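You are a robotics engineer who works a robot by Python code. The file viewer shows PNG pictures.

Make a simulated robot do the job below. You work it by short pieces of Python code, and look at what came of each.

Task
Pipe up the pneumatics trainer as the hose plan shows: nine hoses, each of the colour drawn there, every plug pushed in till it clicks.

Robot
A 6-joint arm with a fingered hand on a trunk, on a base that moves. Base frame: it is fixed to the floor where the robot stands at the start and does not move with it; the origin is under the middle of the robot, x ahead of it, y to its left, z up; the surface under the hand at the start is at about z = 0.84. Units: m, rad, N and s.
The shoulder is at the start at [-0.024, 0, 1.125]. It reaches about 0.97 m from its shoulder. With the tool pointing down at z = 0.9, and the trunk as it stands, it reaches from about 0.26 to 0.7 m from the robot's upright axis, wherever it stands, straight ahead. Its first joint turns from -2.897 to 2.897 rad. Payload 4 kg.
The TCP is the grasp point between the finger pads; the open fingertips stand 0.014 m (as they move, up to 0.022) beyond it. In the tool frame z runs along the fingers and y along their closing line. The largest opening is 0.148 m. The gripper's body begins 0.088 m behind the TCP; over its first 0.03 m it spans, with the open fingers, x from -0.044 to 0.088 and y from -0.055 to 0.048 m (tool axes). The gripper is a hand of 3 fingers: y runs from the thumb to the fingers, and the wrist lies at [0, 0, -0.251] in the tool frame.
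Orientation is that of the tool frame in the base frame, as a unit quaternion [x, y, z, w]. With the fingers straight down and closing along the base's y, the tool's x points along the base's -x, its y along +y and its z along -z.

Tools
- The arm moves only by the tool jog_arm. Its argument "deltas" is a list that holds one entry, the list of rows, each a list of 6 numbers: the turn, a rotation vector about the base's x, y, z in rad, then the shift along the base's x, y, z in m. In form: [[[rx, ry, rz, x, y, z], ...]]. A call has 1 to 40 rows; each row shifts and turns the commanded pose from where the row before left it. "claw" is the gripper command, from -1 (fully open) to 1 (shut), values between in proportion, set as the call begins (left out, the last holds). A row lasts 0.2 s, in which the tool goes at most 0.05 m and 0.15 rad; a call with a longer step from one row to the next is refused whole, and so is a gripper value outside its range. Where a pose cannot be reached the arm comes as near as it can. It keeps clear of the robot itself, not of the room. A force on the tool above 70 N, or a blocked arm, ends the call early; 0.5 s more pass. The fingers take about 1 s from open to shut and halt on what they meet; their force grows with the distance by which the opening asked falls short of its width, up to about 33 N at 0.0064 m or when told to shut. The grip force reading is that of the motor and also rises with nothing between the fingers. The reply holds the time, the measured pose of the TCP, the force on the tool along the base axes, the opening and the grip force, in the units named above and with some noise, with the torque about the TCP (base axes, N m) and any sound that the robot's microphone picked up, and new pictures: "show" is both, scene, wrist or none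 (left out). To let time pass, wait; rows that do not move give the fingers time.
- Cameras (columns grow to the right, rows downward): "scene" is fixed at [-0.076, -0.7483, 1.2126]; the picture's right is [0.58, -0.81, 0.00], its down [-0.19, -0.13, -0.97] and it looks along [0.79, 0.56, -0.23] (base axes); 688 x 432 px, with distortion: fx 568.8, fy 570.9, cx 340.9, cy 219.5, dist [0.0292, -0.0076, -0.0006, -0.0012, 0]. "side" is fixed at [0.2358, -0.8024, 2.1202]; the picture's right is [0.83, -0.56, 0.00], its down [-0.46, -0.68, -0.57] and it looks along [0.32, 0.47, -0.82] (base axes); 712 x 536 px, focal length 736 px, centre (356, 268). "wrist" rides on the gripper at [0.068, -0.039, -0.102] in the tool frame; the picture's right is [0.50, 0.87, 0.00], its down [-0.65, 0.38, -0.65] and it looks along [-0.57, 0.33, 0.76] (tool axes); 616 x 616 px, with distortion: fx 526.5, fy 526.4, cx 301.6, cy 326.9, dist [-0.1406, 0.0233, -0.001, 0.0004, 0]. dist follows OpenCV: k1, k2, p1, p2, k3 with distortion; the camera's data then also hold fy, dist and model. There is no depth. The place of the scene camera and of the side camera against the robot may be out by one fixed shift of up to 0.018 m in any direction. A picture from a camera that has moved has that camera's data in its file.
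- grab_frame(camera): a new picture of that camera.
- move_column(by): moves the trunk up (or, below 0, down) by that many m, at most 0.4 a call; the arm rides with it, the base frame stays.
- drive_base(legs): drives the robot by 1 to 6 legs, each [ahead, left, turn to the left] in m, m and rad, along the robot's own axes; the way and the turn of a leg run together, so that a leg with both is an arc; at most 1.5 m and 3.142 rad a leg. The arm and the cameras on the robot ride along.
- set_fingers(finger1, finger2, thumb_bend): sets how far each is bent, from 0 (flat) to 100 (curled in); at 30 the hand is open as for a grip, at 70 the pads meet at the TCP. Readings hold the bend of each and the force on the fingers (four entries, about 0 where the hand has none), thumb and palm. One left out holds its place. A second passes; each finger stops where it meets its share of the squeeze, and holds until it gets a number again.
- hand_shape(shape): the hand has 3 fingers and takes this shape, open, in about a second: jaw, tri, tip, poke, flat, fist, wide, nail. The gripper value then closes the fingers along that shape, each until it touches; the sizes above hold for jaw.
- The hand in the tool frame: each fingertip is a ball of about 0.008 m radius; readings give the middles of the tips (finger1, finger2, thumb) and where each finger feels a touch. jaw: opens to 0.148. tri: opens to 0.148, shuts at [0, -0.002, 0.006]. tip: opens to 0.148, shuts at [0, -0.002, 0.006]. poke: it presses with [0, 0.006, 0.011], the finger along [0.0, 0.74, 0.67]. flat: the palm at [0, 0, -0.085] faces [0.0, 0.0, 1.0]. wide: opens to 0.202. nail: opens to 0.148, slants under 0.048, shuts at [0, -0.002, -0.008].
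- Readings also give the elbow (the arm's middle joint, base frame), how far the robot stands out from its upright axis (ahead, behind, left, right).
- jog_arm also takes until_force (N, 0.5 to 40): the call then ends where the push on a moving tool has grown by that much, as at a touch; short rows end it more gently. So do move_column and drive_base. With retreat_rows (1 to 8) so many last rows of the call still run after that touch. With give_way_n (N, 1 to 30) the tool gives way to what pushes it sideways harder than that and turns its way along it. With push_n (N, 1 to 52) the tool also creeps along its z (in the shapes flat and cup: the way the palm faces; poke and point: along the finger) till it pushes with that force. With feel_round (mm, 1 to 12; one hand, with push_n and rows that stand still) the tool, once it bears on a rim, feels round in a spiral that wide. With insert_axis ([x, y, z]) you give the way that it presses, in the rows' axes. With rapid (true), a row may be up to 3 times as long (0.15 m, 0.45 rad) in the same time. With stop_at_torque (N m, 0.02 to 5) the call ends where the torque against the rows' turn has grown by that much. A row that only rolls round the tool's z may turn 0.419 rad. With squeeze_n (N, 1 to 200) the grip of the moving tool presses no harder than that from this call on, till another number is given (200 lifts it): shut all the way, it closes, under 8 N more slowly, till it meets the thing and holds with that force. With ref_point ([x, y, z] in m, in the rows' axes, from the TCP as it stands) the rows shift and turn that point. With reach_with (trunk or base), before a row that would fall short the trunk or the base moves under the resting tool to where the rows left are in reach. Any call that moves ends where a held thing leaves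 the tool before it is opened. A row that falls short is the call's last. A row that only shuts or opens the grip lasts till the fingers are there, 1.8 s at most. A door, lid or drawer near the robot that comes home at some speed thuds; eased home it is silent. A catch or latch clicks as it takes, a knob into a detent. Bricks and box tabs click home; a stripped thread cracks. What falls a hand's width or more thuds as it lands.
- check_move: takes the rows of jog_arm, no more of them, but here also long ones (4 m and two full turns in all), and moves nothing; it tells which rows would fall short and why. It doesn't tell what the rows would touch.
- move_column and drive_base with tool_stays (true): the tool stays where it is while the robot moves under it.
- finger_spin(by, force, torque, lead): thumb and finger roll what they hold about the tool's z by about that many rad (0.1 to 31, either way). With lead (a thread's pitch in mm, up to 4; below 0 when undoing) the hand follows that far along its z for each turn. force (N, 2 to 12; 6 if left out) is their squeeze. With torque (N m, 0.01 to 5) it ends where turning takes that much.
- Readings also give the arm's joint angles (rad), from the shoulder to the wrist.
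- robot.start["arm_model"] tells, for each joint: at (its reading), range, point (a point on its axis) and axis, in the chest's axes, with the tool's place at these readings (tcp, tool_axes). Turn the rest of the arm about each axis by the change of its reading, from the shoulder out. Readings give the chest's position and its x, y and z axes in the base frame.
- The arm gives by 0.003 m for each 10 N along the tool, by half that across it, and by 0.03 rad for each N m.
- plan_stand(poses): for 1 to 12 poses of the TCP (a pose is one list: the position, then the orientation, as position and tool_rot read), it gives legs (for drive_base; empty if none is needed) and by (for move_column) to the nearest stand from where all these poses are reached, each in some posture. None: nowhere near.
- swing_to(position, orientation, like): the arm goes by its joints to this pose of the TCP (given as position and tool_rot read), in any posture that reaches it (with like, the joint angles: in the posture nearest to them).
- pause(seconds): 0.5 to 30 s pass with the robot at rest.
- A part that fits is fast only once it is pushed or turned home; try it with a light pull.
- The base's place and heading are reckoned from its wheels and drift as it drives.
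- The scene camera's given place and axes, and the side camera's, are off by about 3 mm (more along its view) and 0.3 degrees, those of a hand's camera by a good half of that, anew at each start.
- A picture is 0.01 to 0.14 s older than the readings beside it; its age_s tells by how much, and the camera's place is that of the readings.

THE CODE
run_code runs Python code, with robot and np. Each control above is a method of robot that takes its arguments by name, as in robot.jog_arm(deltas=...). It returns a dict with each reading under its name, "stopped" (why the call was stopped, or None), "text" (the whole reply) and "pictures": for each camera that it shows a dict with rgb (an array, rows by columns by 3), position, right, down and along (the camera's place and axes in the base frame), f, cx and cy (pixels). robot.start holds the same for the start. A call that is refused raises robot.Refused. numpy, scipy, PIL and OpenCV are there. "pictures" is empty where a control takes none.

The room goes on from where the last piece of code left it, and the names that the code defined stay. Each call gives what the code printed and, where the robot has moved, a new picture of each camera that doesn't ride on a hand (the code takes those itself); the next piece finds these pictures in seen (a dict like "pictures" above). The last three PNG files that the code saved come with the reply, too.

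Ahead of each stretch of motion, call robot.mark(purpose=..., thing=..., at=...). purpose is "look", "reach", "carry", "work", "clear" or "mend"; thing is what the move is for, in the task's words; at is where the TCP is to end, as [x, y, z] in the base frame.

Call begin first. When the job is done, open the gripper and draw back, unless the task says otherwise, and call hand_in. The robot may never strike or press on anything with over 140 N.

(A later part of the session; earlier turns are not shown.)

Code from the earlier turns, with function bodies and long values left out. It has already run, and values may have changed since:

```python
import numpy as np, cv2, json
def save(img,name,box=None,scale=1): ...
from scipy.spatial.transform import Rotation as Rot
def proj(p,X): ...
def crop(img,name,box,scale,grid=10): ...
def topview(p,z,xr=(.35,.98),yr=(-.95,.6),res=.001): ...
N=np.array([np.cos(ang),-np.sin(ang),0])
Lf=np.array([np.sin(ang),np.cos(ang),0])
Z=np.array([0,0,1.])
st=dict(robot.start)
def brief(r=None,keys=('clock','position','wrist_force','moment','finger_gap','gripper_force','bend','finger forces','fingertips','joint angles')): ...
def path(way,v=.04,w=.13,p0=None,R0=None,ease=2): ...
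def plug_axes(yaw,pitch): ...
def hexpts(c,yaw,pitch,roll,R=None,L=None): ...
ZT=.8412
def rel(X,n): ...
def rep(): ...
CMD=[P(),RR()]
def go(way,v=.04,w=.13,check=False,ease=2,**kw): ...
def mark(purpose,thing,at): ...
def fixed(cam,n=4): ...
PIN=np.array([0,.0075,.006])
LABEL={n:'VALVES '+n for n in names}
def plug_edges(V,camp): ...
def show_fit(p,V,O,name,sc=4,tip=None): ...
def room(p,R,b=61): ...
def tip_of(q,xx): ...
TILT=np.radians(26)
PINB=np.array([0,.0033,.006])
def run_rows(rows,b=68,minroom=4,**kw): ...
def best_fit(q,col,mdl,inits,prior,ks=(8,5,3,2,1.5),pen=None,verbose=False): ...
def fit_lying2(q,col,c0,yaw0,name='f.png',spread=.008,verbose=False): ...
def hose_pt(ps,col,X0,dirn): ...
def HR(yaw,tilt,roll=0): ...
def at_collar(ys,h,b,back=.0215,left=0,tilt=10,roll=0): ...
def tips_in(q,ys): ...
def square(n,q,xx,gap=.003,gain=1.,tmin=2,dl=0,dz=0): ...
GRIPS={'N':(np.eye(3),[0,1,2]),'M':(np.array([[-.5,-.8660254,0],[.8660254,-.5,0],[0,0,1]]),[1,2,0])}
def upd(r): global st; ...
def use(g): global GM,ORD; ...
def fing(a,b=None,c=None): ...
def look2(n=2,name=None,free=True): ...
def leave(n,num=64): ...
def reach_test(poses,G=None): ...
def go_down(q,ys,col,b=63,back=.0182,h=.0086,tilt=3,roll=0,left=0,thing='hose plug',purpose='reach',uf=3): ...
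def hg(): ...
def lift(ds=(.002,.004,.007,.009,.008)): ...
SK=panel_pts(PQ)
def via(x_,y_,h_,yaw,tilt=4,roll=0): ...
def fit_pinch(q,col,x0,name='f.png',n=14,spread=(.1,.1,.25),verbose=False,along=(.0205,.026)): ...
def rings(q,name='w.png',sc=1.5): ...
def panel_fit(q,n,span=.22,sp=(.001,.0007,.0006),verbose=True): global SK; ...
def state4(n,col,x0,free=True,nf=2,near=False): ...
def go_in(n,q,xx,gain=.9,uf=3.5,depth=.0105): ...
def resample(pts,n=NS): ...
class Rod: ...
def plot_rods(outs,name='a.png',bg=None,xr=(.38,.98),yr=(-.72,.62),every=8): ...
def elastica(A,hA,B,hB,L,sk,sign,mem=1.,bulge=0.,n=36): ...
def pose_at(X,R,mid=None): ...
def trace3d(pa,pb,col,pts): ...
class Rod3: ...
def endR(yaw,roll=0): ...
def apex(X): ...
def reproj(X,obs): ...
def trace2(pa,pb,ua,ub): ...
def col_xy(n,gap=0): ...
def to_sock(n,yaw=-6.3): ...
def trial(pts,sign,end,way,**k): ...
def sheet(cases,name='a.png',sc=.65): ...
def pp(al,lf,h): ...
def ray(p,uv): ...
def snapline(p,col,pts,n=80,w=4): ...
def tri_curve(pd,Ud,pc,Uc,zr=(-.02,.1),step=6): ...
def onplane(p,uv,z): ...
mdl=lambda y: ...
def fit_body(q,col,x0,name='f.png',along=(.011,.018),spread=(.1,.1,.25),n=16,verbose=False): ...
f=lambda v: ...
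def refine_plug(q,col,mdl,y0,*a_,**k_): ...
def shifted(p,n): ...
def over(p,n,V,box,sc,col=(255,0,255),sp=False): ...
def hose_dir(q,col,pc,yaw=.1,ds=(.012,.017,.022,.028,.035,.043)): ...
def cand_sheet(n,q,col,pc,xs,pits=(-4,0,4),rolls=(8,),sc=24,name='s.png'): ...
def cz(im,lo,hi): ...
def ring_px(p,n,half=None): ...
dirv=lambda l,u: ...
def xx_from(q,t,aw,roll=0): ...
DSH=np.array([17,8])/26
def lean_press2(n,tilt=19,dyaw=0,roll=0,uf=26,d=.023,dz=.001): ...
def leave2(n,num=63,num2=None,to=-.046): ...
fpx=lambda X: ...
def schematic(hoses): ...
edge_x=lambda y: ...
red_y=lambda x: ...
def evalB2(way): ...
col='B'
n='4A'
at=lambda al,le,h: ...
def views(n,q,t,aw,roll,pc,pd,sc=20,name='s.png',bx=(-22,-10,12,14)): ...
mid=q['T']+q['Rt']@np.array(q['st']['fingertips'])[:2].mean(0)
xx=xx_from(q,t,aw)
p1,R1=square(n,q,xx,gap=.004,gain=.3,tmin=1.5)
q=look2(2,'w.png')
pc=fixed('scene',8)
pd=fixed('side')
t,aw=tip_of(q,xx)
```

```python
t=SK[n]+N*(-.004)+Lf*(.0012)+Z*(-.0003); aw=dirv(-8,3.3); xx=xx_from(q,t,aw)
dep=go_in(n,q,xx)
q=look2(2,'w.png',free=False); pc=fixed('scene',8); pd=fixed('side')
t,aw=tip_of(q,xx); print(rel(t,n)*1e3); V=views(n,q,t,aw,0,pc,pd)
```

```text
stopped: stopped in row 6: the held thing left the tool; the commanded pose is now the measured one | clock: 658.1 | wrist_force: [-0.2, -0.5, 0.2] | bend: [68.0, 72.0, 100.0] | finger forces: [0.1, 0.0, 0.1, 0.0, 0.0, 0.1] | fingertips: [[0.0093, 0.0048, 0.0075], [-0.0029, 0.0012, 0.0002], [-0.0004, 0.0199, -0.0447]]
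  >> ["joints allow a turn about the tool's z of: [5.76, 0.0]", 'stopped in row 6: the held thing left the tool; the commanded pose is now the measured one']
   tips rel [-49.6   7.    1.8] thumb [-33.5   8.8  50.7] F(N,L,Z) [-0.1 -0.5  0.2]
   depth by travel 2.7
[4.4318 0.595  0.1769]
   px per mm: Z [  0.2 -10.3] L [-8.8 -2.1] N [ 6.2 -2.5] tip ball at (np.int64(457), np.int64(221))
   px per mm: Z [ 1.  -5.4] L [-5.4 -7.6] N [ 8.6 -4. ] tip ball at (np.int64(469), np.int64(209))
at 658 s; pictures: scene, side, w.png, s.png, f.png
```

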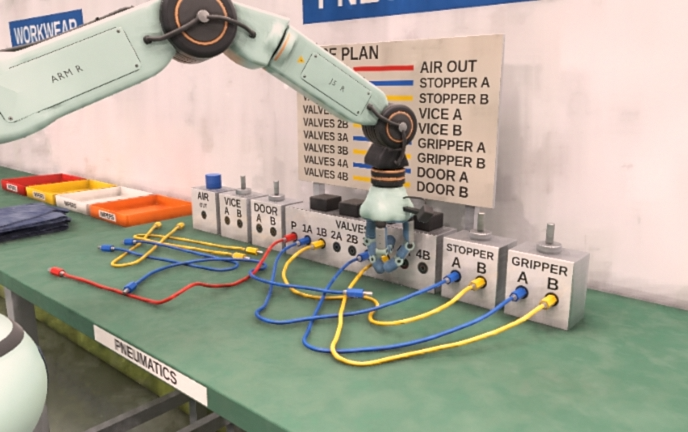

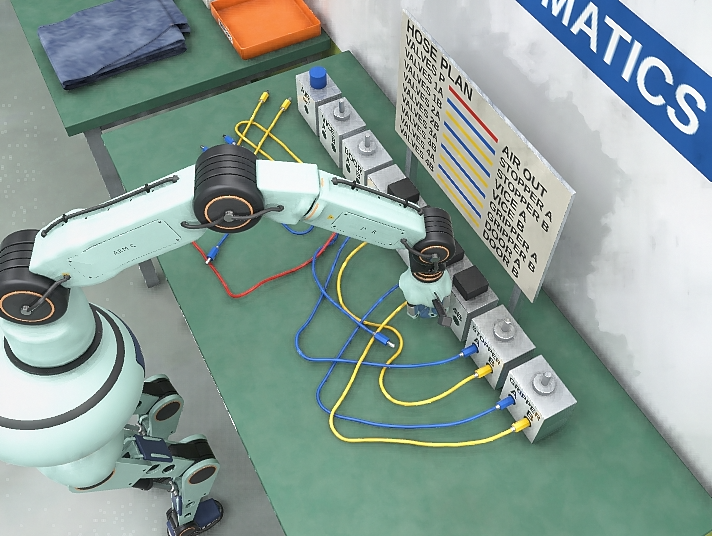

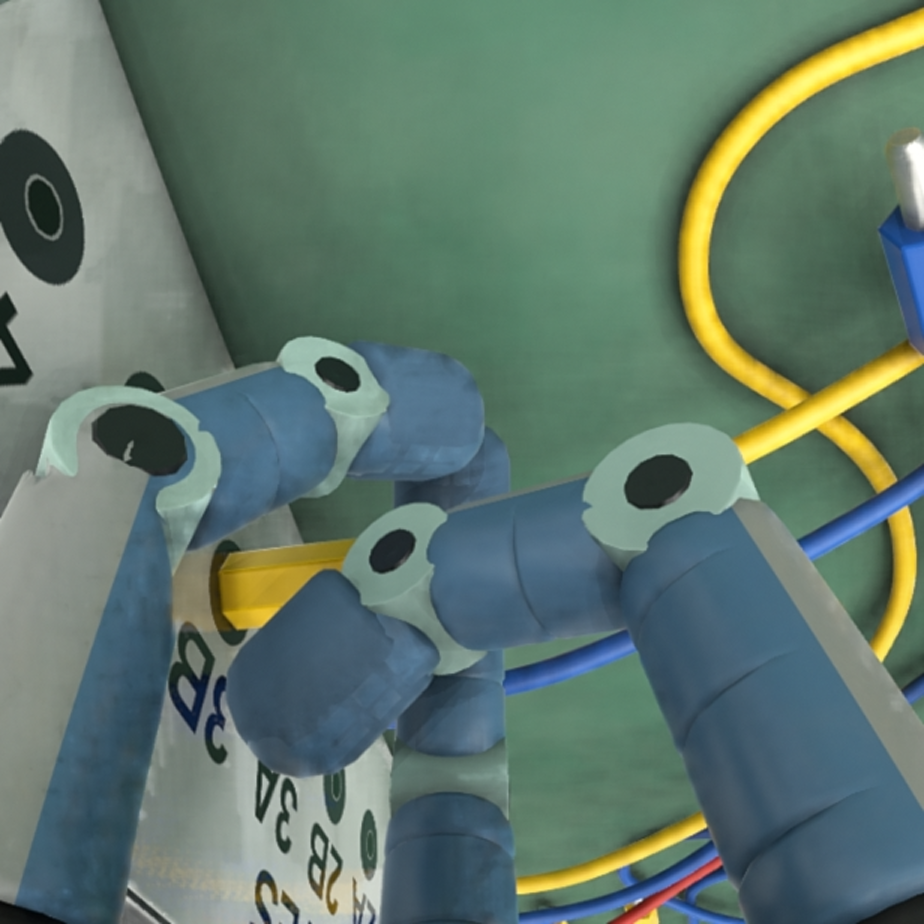

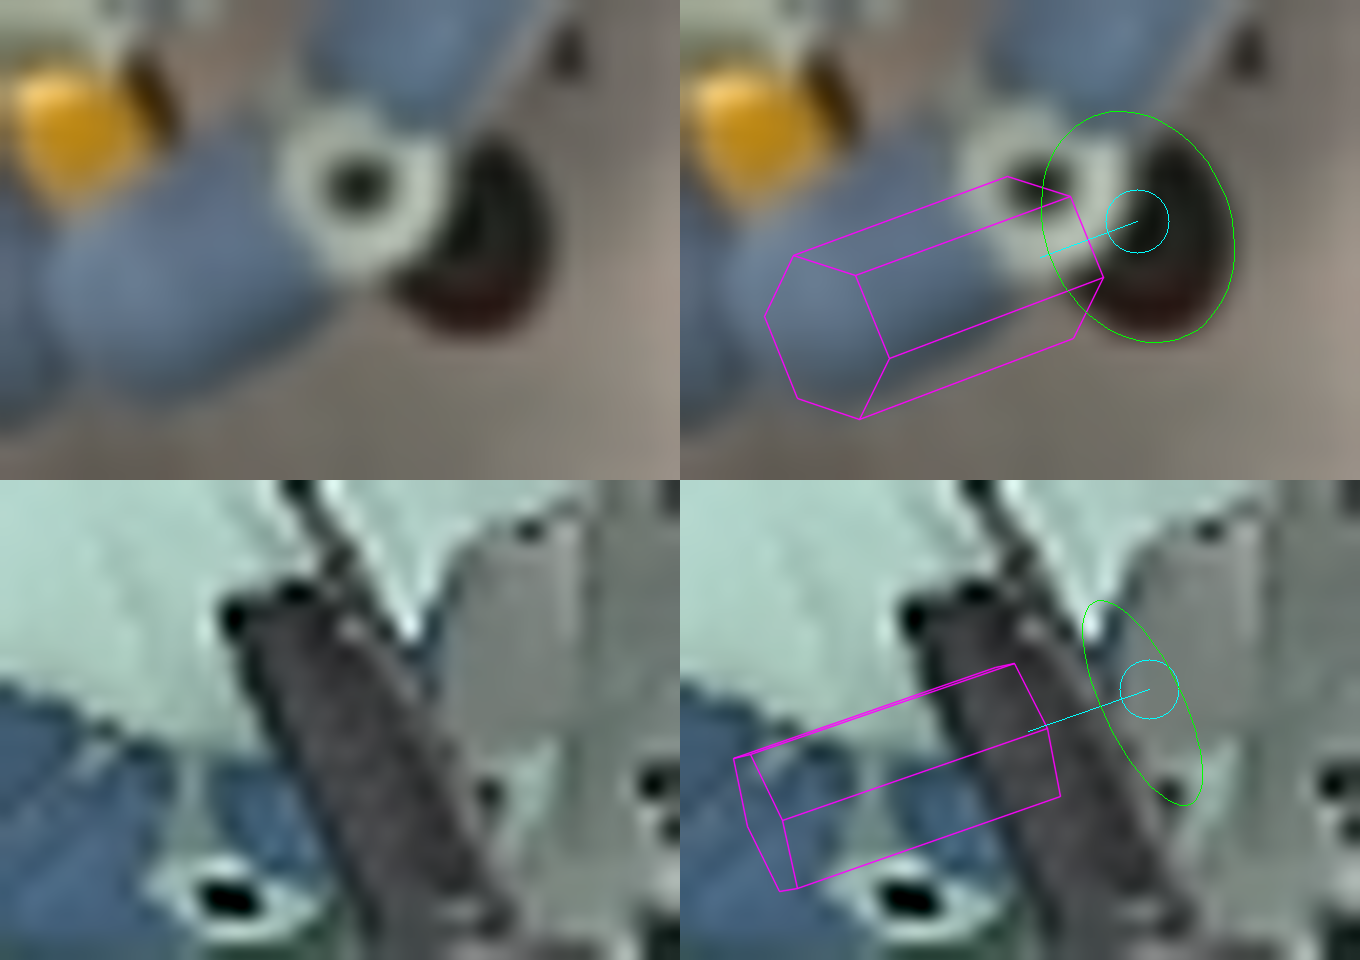

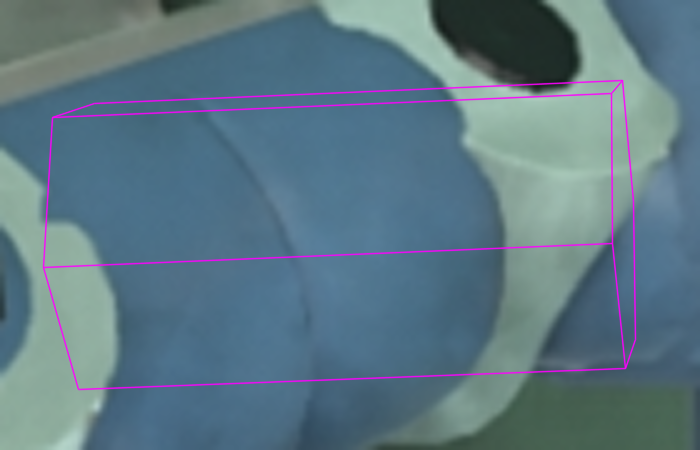

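```python
im=topview(pd,ZT+.008,xr=(.4,.92),yr=(-.5,.55),res=.0008); save(im,'t.png')
im=topview(pc,ZT+.008,xr=(.4,.92),yr=(-.5,.55),res=.0008); save(im,'u.png')
save(cv2.resize(pc['rgb'][200:380,30:480],None,fx=3.2,fy=3.2,interpolation=cv2.INTER_CUBIC),'s.png')
```

```text
at 658 s; pictures: t.png, u.png, s.png
```

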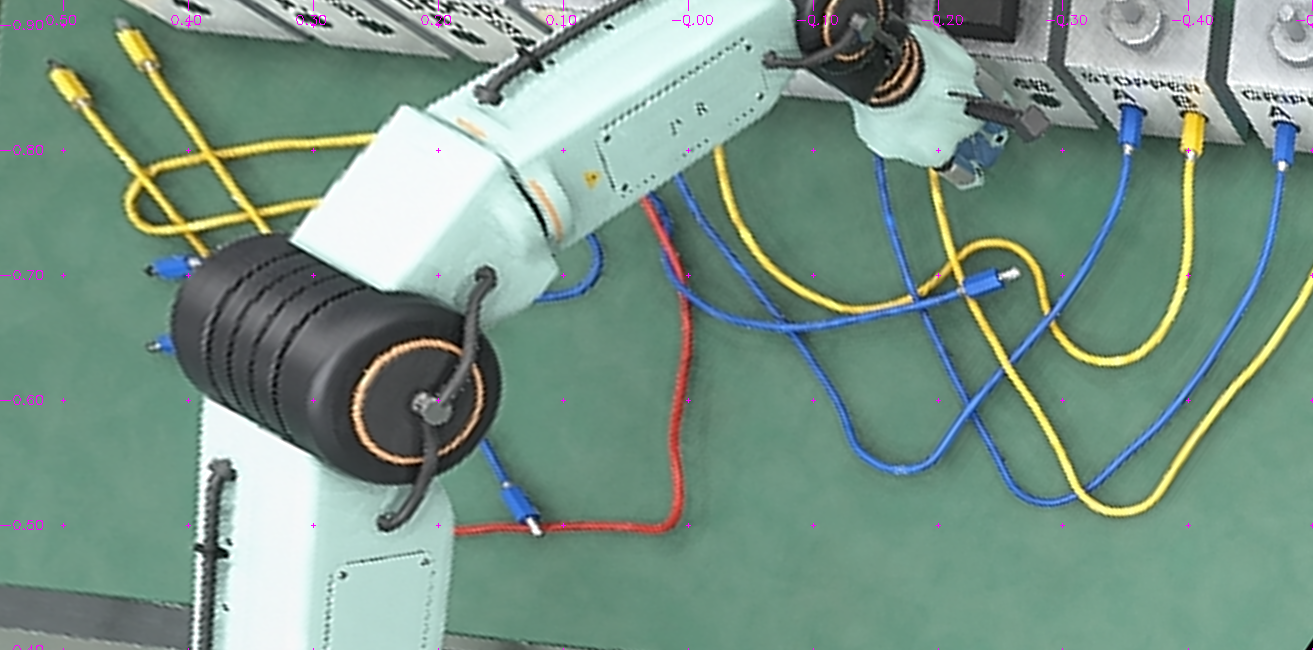

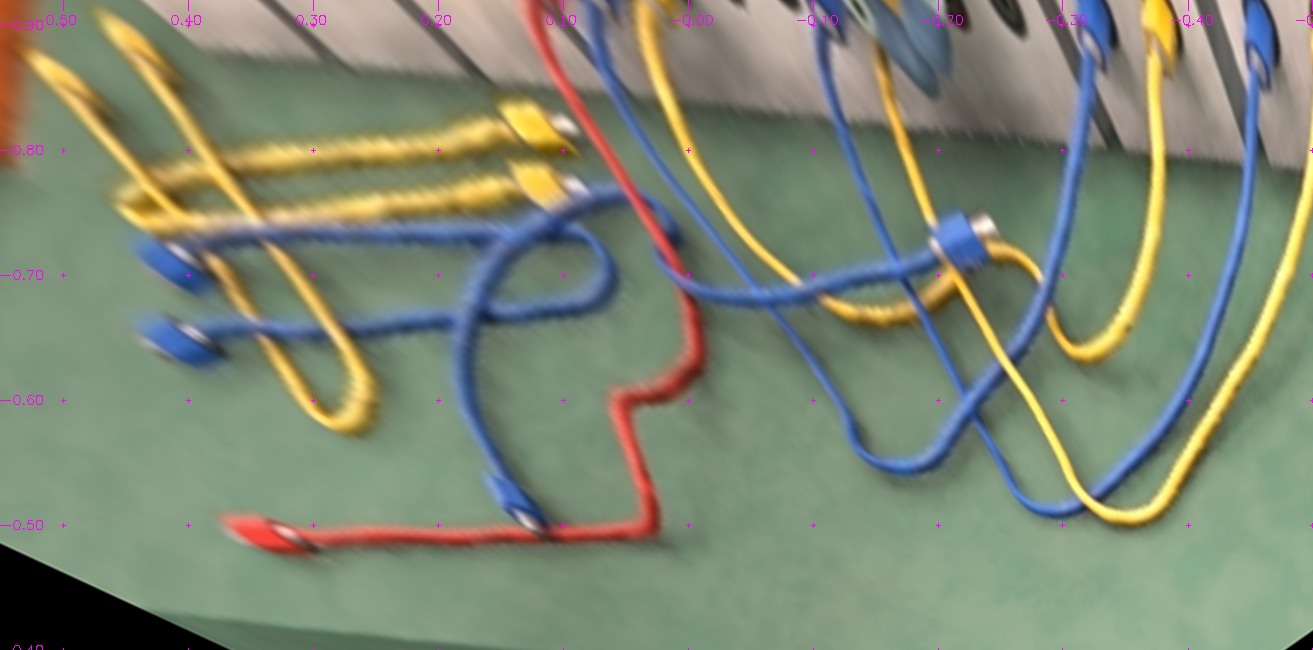

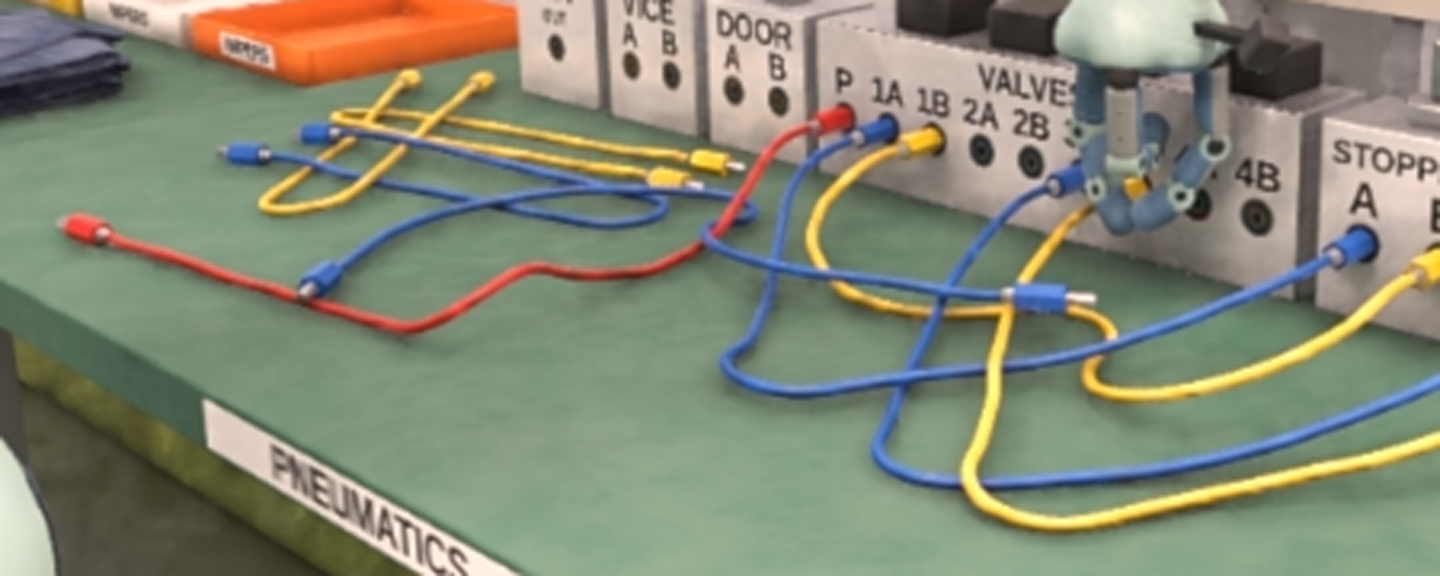

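```python
print(GRIPS, TILT, PIN, PINB, DSH)
def tri(obs):
    A=np.zeros((3,3)); b=np.zeros(3)
    for p,uv in obs:
        d=np.ravel(ray(p,uv)); d=d/np.linalg.norm(d); M=np.eye(3)-np.outer(d,d); A+=M; b+=M@p['position']
    X=np.linalg.solve(A,b); return X,[(proj(p,X)[0]-uv).round(1) for p,uv in obs]
X0=np.array([.69,-.235,ZT+.02])
u=proj(pc,X0)[0].astype(int); v=proj(pd,X0)[0].astype(int); print(u,v)
a_=crop(pc['rgb'],None,(u[0]-40,u[1]-20,u[0]+30,u[1]+20),16,0); b_=crop(pd['rgb'],None,(v[0]-40,v[1]-25,v[0]+30,v[1]+20),16,0)
save(np.vstack([a_,b_]),'s.png')
```

```text
{'N': (array([[1., 0., 0.],
       [0., 1., 0.],
       [0., 0., 1.]]), [0, 1, 2]), 'M': (array([[-0.5  , -0.866,  0.   ],
       [ 0.866, -0.5  ,  0.   ],
       [ 0.   ,  0.   ,  1.   ]]), [1, 2, 0])} 0.4537856055185257 [0.     0.0075 0.006 ] [0.     0.0033 0.006 ] [0.6538 0.3077]
[351 294] [379 335]
at 658 s; pictures: s.png
```

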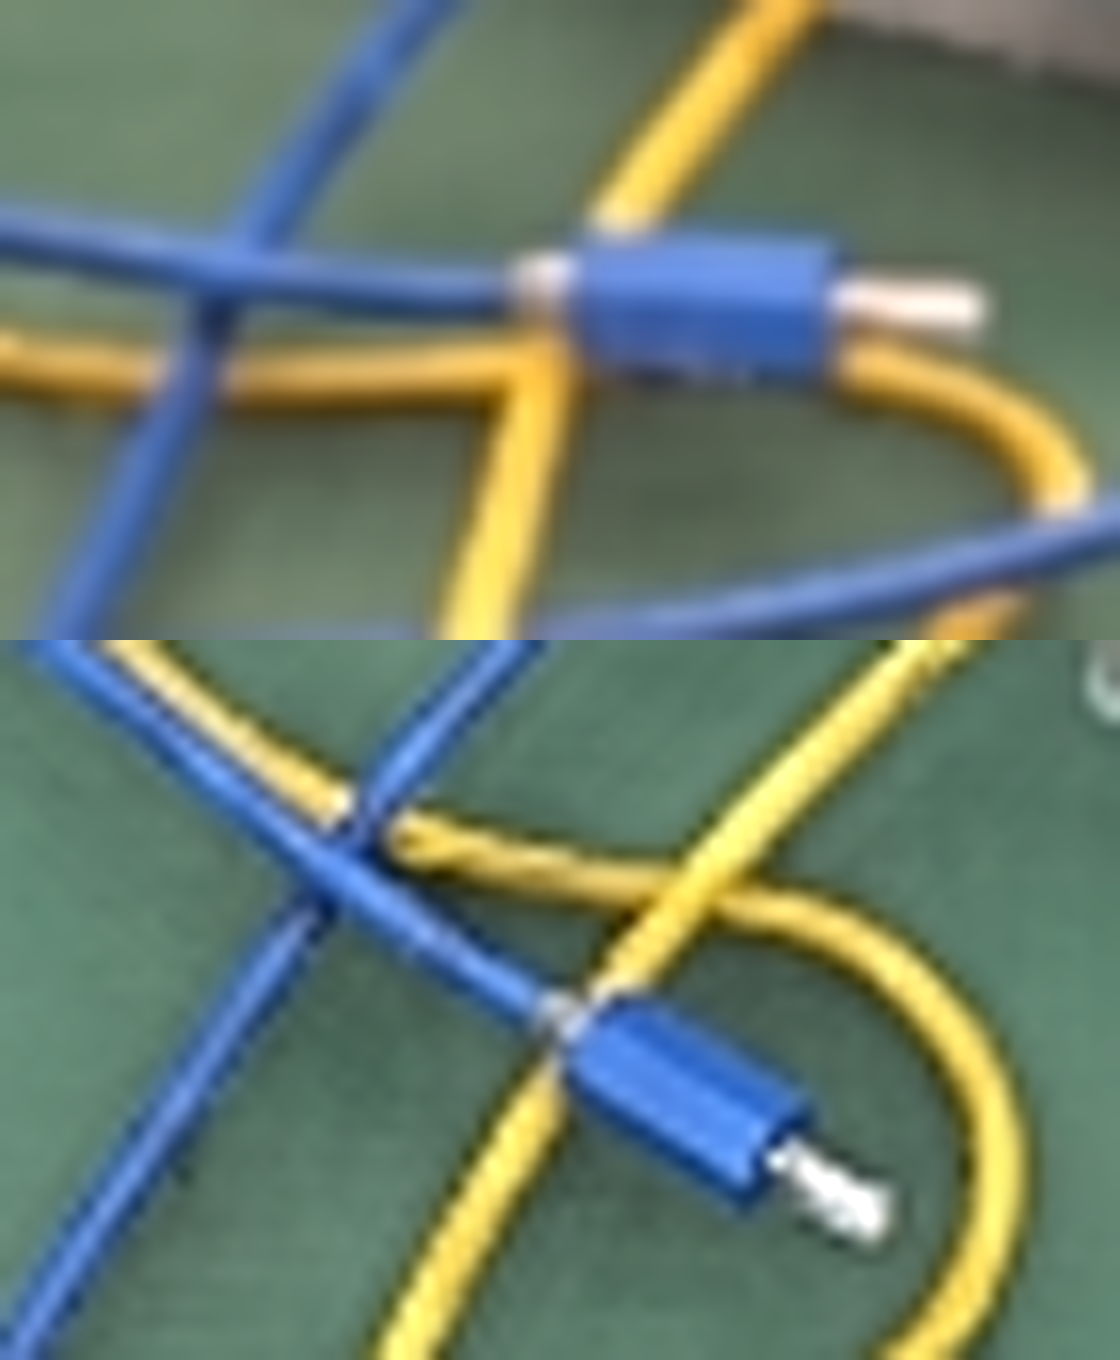

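```python
S=lambda x,y: np.array([u[0]-40+x/16-.5,u[1]-20+y/16-.5]); D=lambda x,y: np.array([v[0]-40+x/16-.5,v[1]-25+(y-640)/16-.5])-DSH
for nm,a1,a2 in (('collar',(545,280),(562,1020)),('centre',(703,303),(690,1100)),('ball',(960,305),(862,1212)),('hose',(245,268),(340,868))):
    X,e=tri([(pc,S(*a1)),(pd,D(*a2))]); print(nm,X.round(4),round((X[2]-ZT)*1e3,1),e)
for X0_,d_ in (((.70,-.215,ZT+.015),(.9,.44,0)),((.665,-.232,ZT+.015),(.9,.44,0))):
    print(hose_pt([pc,pd],'Y',X0_,np.array(d_)))
print(st['joint angles'],CMD[0])
```

```text
collar [ 0.6803 -0.2271  0.8682] 27.0 [array([-0.5, -0.1]), array([0.4, 0.2])]
centre [ 0.6869 -0.2437  0.867 ] 25.8 [array([-0.1, -0. ]), array([0., 0.])]
ball [ 0.6942 -0.2702  0.8704] 29.2 [array([-0.5, -0.1]), array([0.4, 0.2])]
hose [ 0.6714 -0.1933  0.8653] 24.1 [array([-0.8, -0.2]), array([0.6, 0.3])]
(array([ 0.6962, -0.2072,  0.8186]), array([ 0., -0.]))
(array([ 0.6604, -0.2226,  0.8038]), array([-0.,  0.]))
[0.496, 0.902, 0.0, 1.1, 0.105, 1.012, -2.897] [ 0.7747 -0.2501  0.8906]
at 658 s; pictures: none, as the robot has not moved
```

```python
c0=np.array([.6869,-.2437,.867]); yaw0=np.radians(-72)
mark('mend','dropped blue hose plug',c0+Z*.03)
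go([(CMD[0]-N*.018+Z*.018,CMD[1]),(CMD[0]-N*.045+Z*.055,CMD[1])],.03,.1,ease=1)
use('N'); print(Rot.from_matrix(CMD[1]).as_rotvec(), np.degrees(np.arctan2(CMD[1][1,1],CMD[1][0,1])))
ys=np.r_[c0,yaw0,0,0]; g,Rg=at_collar(ys,.026+.030,63,back=.018,tilt=3)
way=[(CMD[0]*.65+g*.35+Z*.012,HR(65,3)),(CMD[0]*.3+g*.7+Z*.015,HR(-5,3)),(g,Rg)]
rows=path(way,.04,.147,p0=CMD[0],R0=CMD[1]); print(g)
r=run_rows(rows,b=52,claw=.1)
upd(robot.set_fingers(thumb_bend=100)); fing(63,63,100); brief(keys=('clock','bend','fingertips'))
q=look2(3,'w.png'); y=fit_lying2(q,'B',c0,yaw0)
```

```text
[-1.1941  2.8776  0.0125] 135.07013331065616
[ 0.678  -0.2163  0.9028]
27 rows, least room 61.9 every row is in reach
stopped: None | clock: 665.1 | wrist_force: [-0.1, 0.2, -0.4] | bend: [53.0, 53.0, 48.0] | finger forces: [0.0, 0.0, 0.1, 0.0, 0.1, 0.0] | fingertips: [[0.0365, 0.0194, 0.0031], [-0.0359, 0.0209, 0.003], [-0.0006, -0.0414, 0.0035]] | joint angles: [0.496, 0.62, 0.0, 1.646, 0.037, 0.719, 0.742]
  >> ["joints allow a turn about the tool's z of: [2.269, -3.665]"]
stopped: None | clock: 667.5 | bend: [63.0, 63.0, 100.0] | fingertips: [[0.0181, 0.0111, 0.007], [-0.0178, 0.0094, 0.0057], [-0.0004, 0.0286, -0.04]]
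  >> ['mean force: [-0.12, 0.03, 0.16]']
plug [ 0.6866 -0.2433  0.8668] height 25.6 yaw,pitch,roll [-72.9   1.  -25.4] fit 0.06 62 cost 307
at 668 s; pictures: scene, side, w.png, f.png
```

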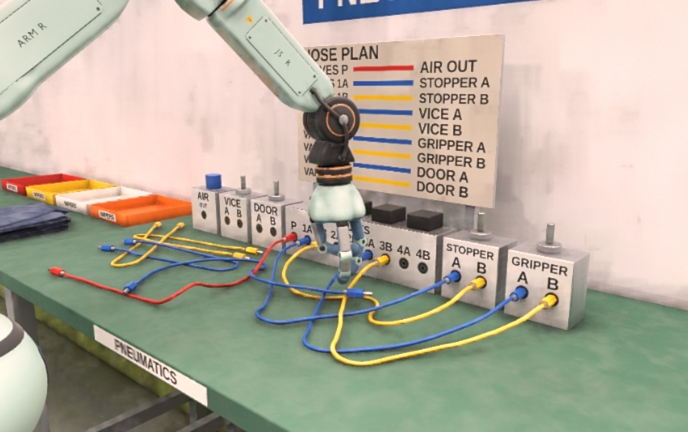

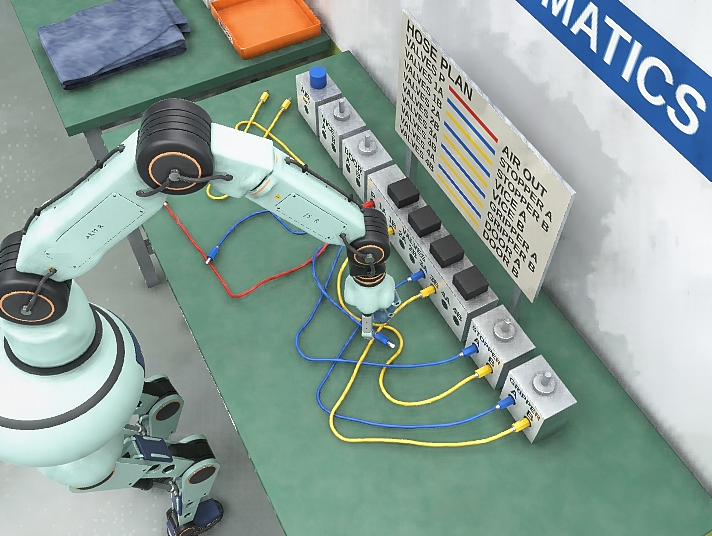

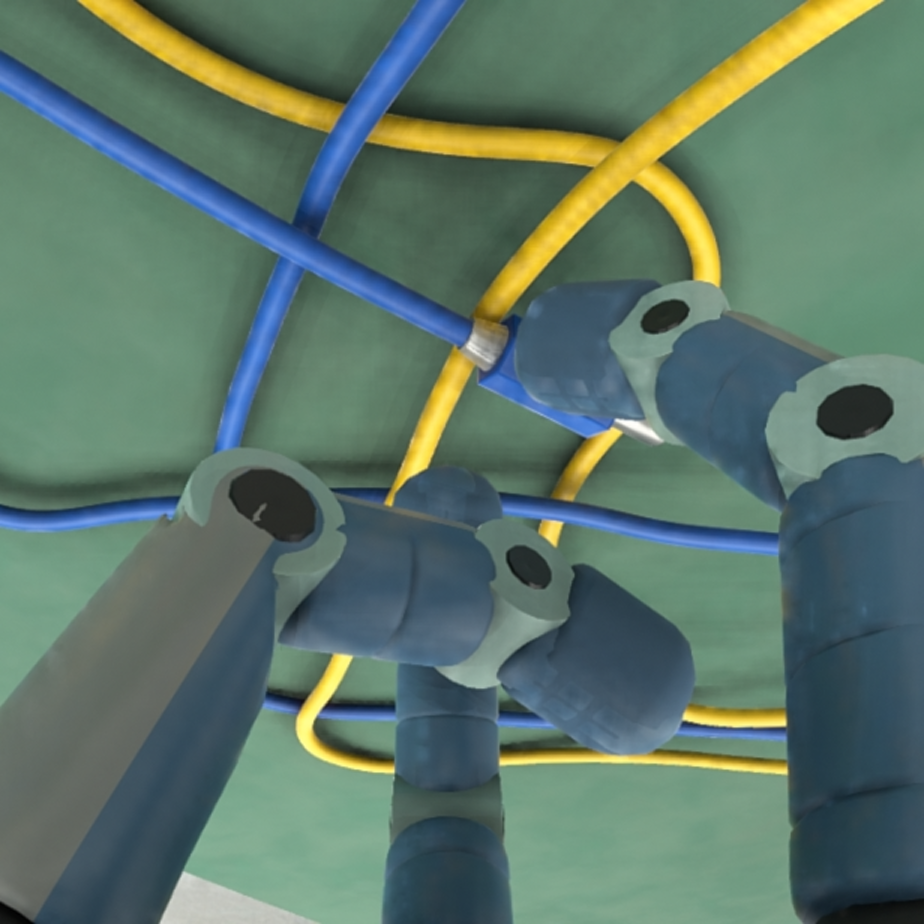

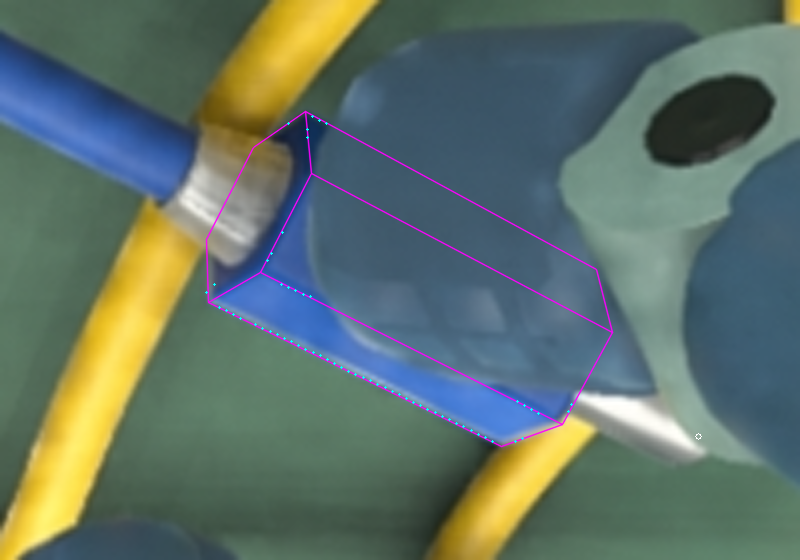

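```python
col='B'; ys=y.copy()
q,y2,r_=go_down(q,ys,col,b=63,back=.0185,h=.0235,tilt=3,thing='dropped blue hose plug',purpose='mend')
pc=fixed('scene',6); pd=fixed('side',6)
u=proj(pc,ys[:3])[0].astype(int); v=proj(pd,ys[:3])[0].astype(int)
def ov(p,y,box,sc,off=0):
    im=crop(p['rgb'],None,box,sc,0); V=hexpts(y[:3],y[3],y[4],y[5]); uv=proj(p,V)+off; f=lambda v_: tuple(np.round((v_-np.array(box[:2])+.5)*sc-.5).astype(int))
    for i,j,s in plug_edges(V,p['position']): cv2.line(im,f(uv[i]),f(uv[j]),(255,0,255),1,cv2.LINE_AA)
    return im
save(np.vstack([ov(pc,y2,(u[0]-40,u[1]-20,u[0]+30,u[1]+20),14),ov(pd,y2,(v[0]-40,v[1]-25,v[0]+30,v[1]+20),14,DSH)]),'s.png')
```

```text
stopped: None | clock: 669.5 | wrist_force: [0.4, -0.5, 0.9] | finger forces: [0.0, 0.0, 0.0, 0.0, 0.0, 0.0] | bend: [63.0, 63.0, 99.0]
  >> ["joints allow a turn about the tool's z of: [2.269, -3.665]"]
   refit [ 692.3 -236.4  866.8] free z off -11.4 [-69.6  -0.7  34.9] fit 0.09 111
   tips (along,left,height) [[-12.6, 12.3, 23.2], [-16.3, -23.4, 24.4]]
at 670 s; pictures: scene, side, w.png, f.png, s.png
```

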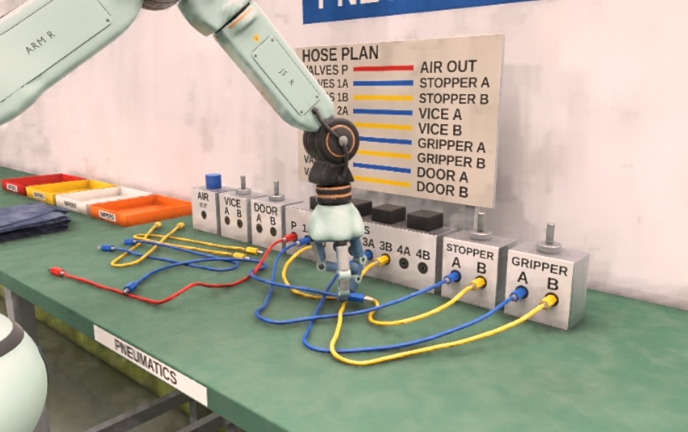

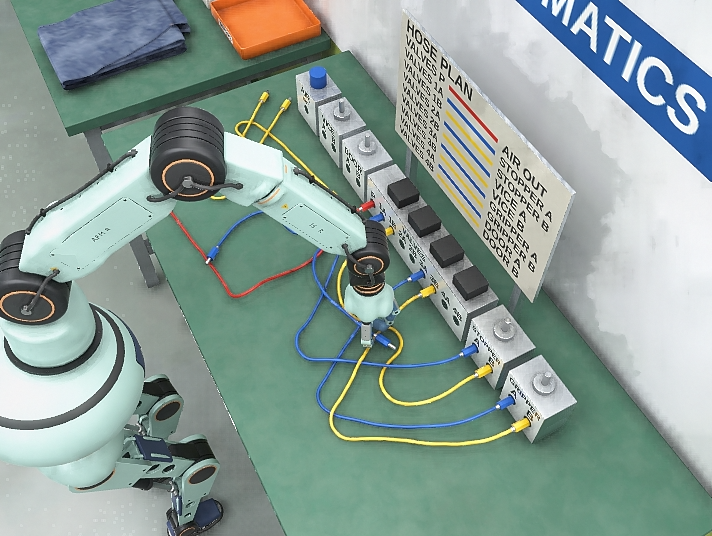

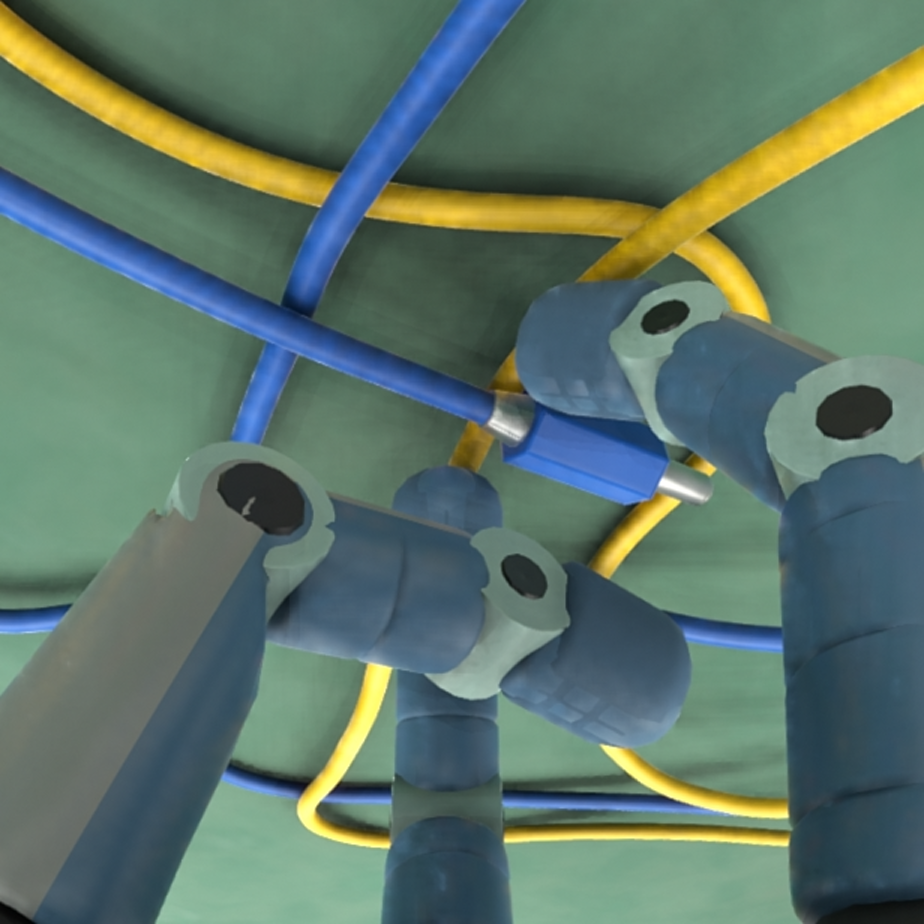

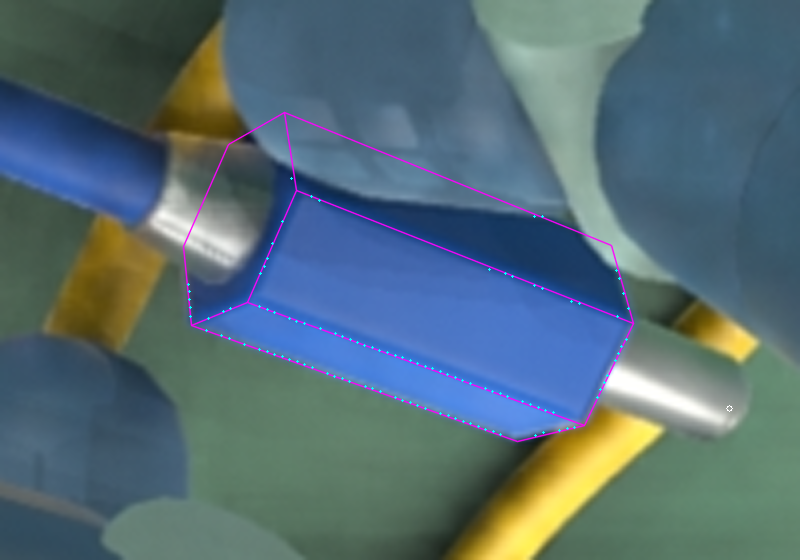

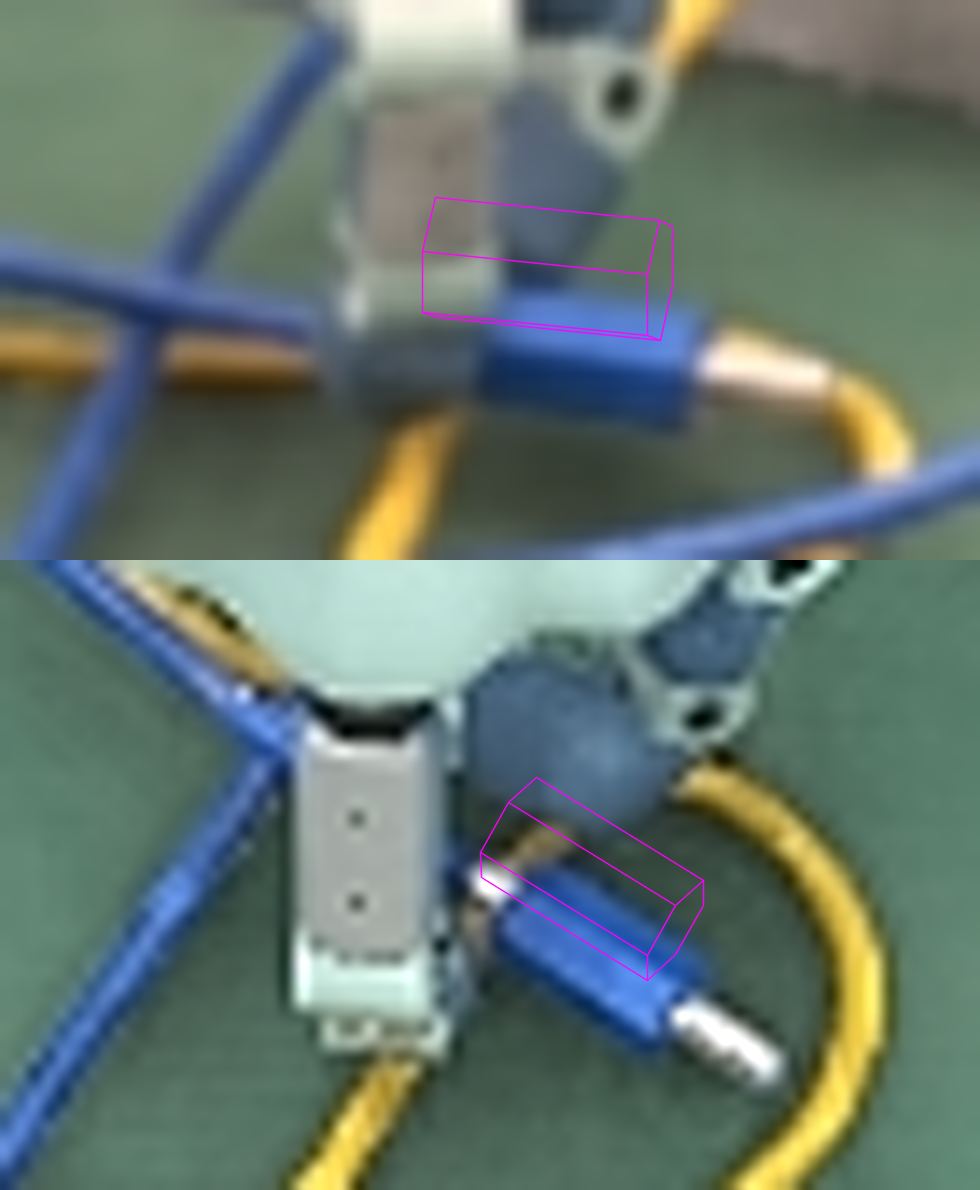

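```python
a_,b_,_=plug_axes(ys[3],0); mdl=lambda y: hexpts(y[:3],y[3],y[4],y[5])
mark('mend','dropped blue hose plug',CMD[0]-a_*.010)
go([(CMD[0]+Z*.009-a_*.003,CMD[1]),(CMD[0]+Z*.009-a_*.0095,CMD[1]),(CMD[0]+Z*.0005-a_*.0105,CMD[1])],.005,.05,ease=1)
q=look2(3,'w.png'); pc=fixed('scene',6); pd=fixed('side',6)
def free_fit(q,col,y0,zs=(0,-.004,-.008)):
    inits=[]
    for dz in zs:
        for da in (-.002,0,.002): inits.append(y0+np.r_[plug_axes(y0[3],0)[0]*da+Z*dz,0,0,0])
    r=best_fit(q,col,mdl,inits,lambda y:np.zeros(1)); y,O,md,sd=r[1]; show_fit(q,mdl(y),O,'f.png')
    print('   free fit',(y[:3]*1e3).round(1),'h',round((y[2]-ZT)*1e3,1),np.degrees(y[3:]).round(1),'fit',round(md,2),len(O),'sd',(sd[:3]*1e3).round(1)); return y
y3=free_fit(q,col,ys); tips_in(q,y3)
save(np.vstack([ov(pc,y3,(u[0]-40,u[1]-20,u[0]+30,u[1]+20),14),ov(pd,y3,(v[0]-40,v[1]-25,v[0]+30,v[1]+20),14,DSH)]),'s.png')
```

```text
free fit [ 686.7 -243.   865.9] h 24.7 [-72.6   0.7 -21.9] fit 0.05 145 sd [0.1 0.2 0.2]
   tips (along,left,height) [[-28.8, 18.1, 23.6], [-30.7, -17.8, 24.8]]
at 671 s; pictures: scene, side, w.png, f.png, s.png
```

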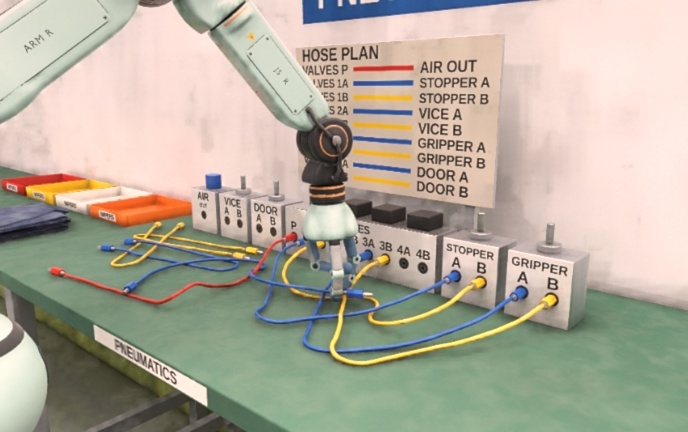

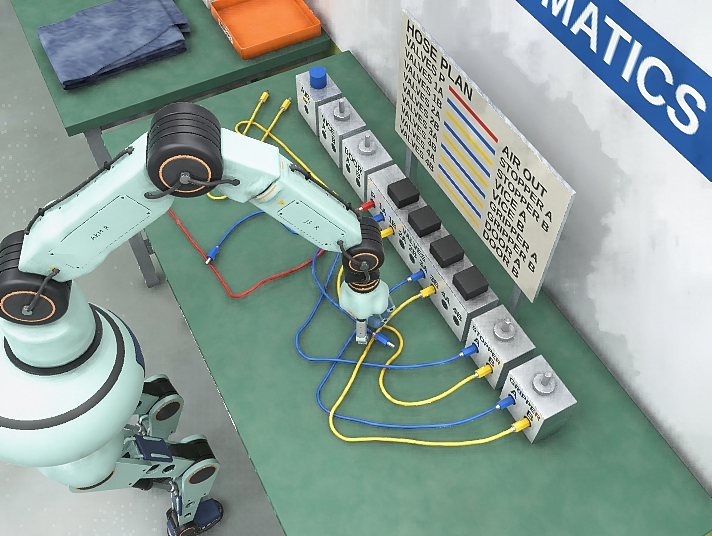

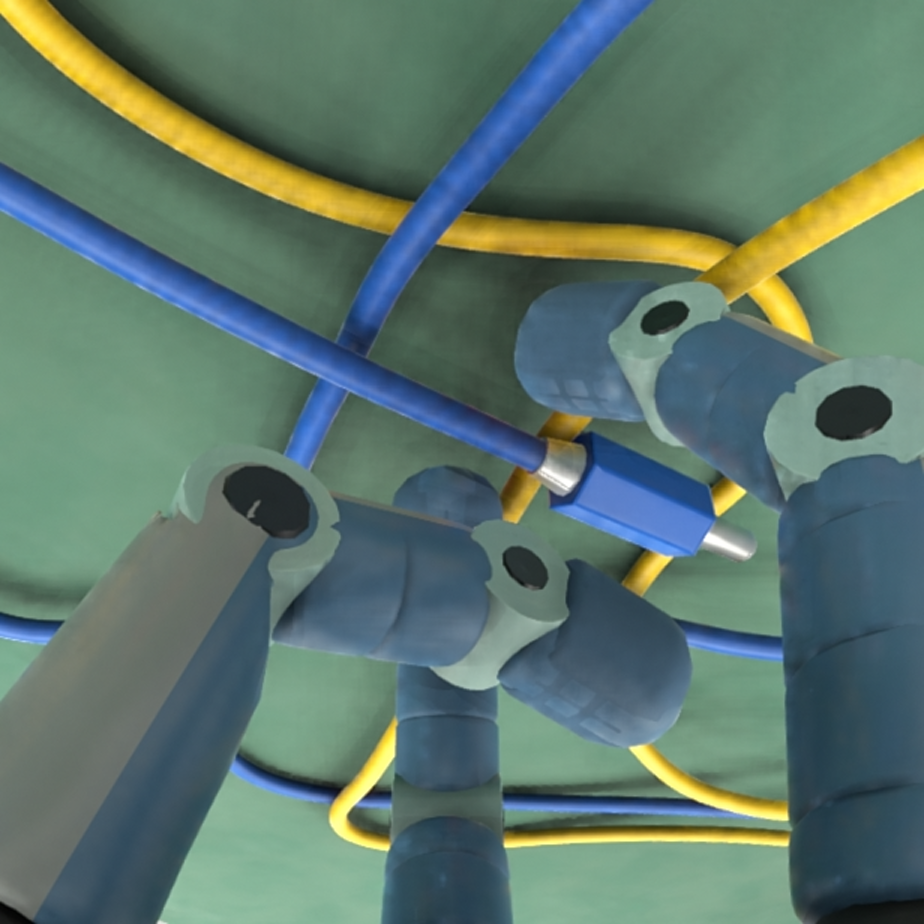

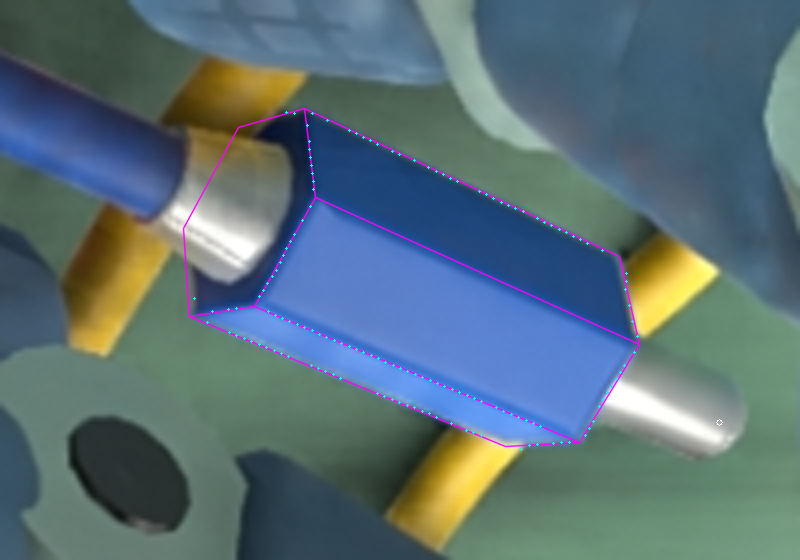

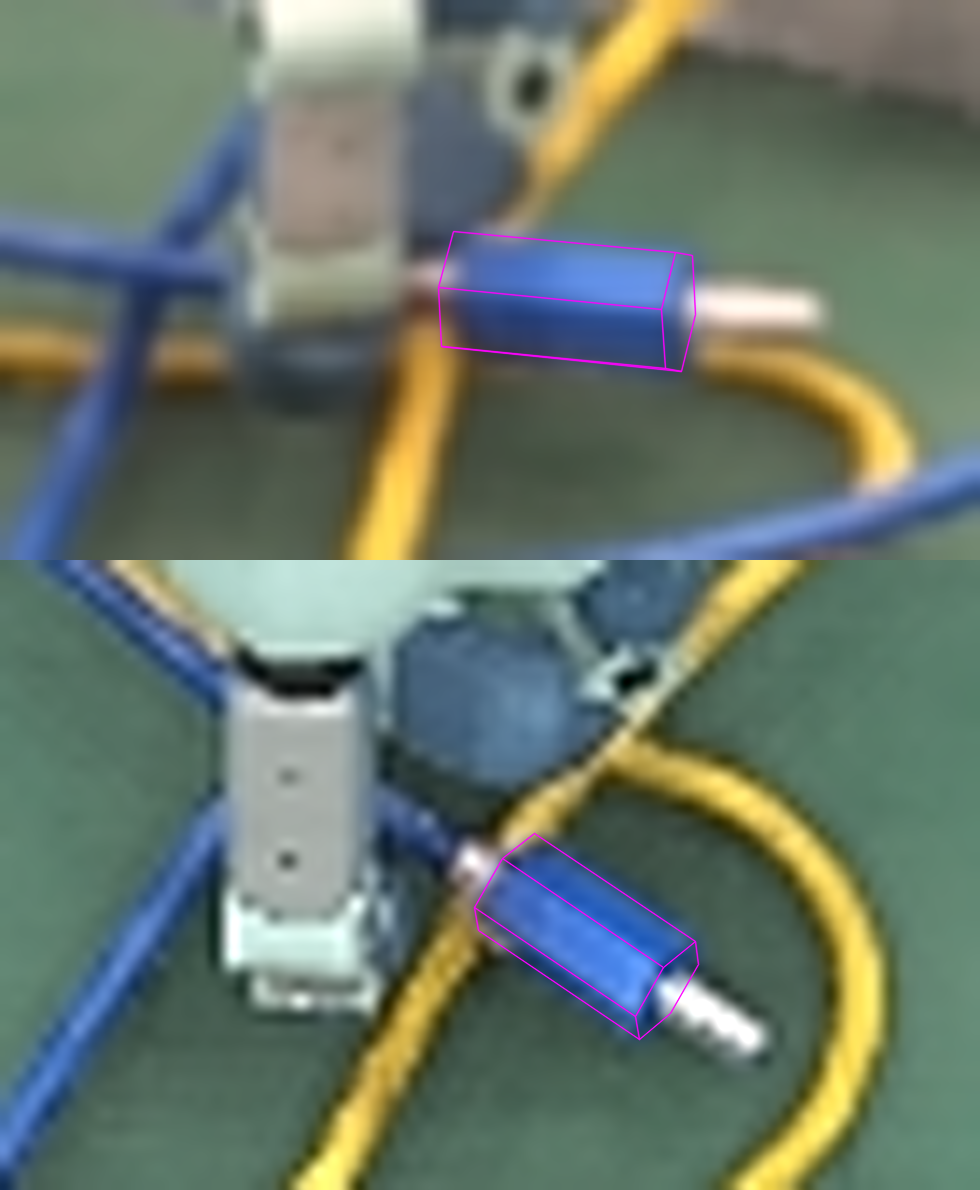

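```python
go([(CMD[0]+a_*.0058-Z*.0008,CMD[1])],.003,.05,ease=1)
fing(72); brief(keys=('bend','finger forces','fingertips')); print(hg())
q=look2(2,'w.png'); y4=free_fit(q,col,y3,zs=(0,-.003)); tips_in(q,y4)
```

```text
stopped: None | bend: [69.0, 69.0, 100.0] | finger forces: [0.1, 0.0, 0.0, 0.0, 0.0, 0.1] | fingertips: [[0.0094, 0.0026, 0.0067], [-0.0089, 0.0032, 0.0061], [0.0003, 0.0274, -0.0387]]
  >> ['mean force: [0.24, -0.27, -0.18]']
9.2
   free fit [ 687.2 -241.7  864.5] h 23.3 [-73.8   1.2 -22.4] fit 0.06 95 sd [0.2 0.4 0.4]
   tips (along,left,height) [[-29.4, 7.9, 22.7], [-28.5, -10.4, 23.4]]
at 673 s; pictures: scene, side, w.png, f.png
```

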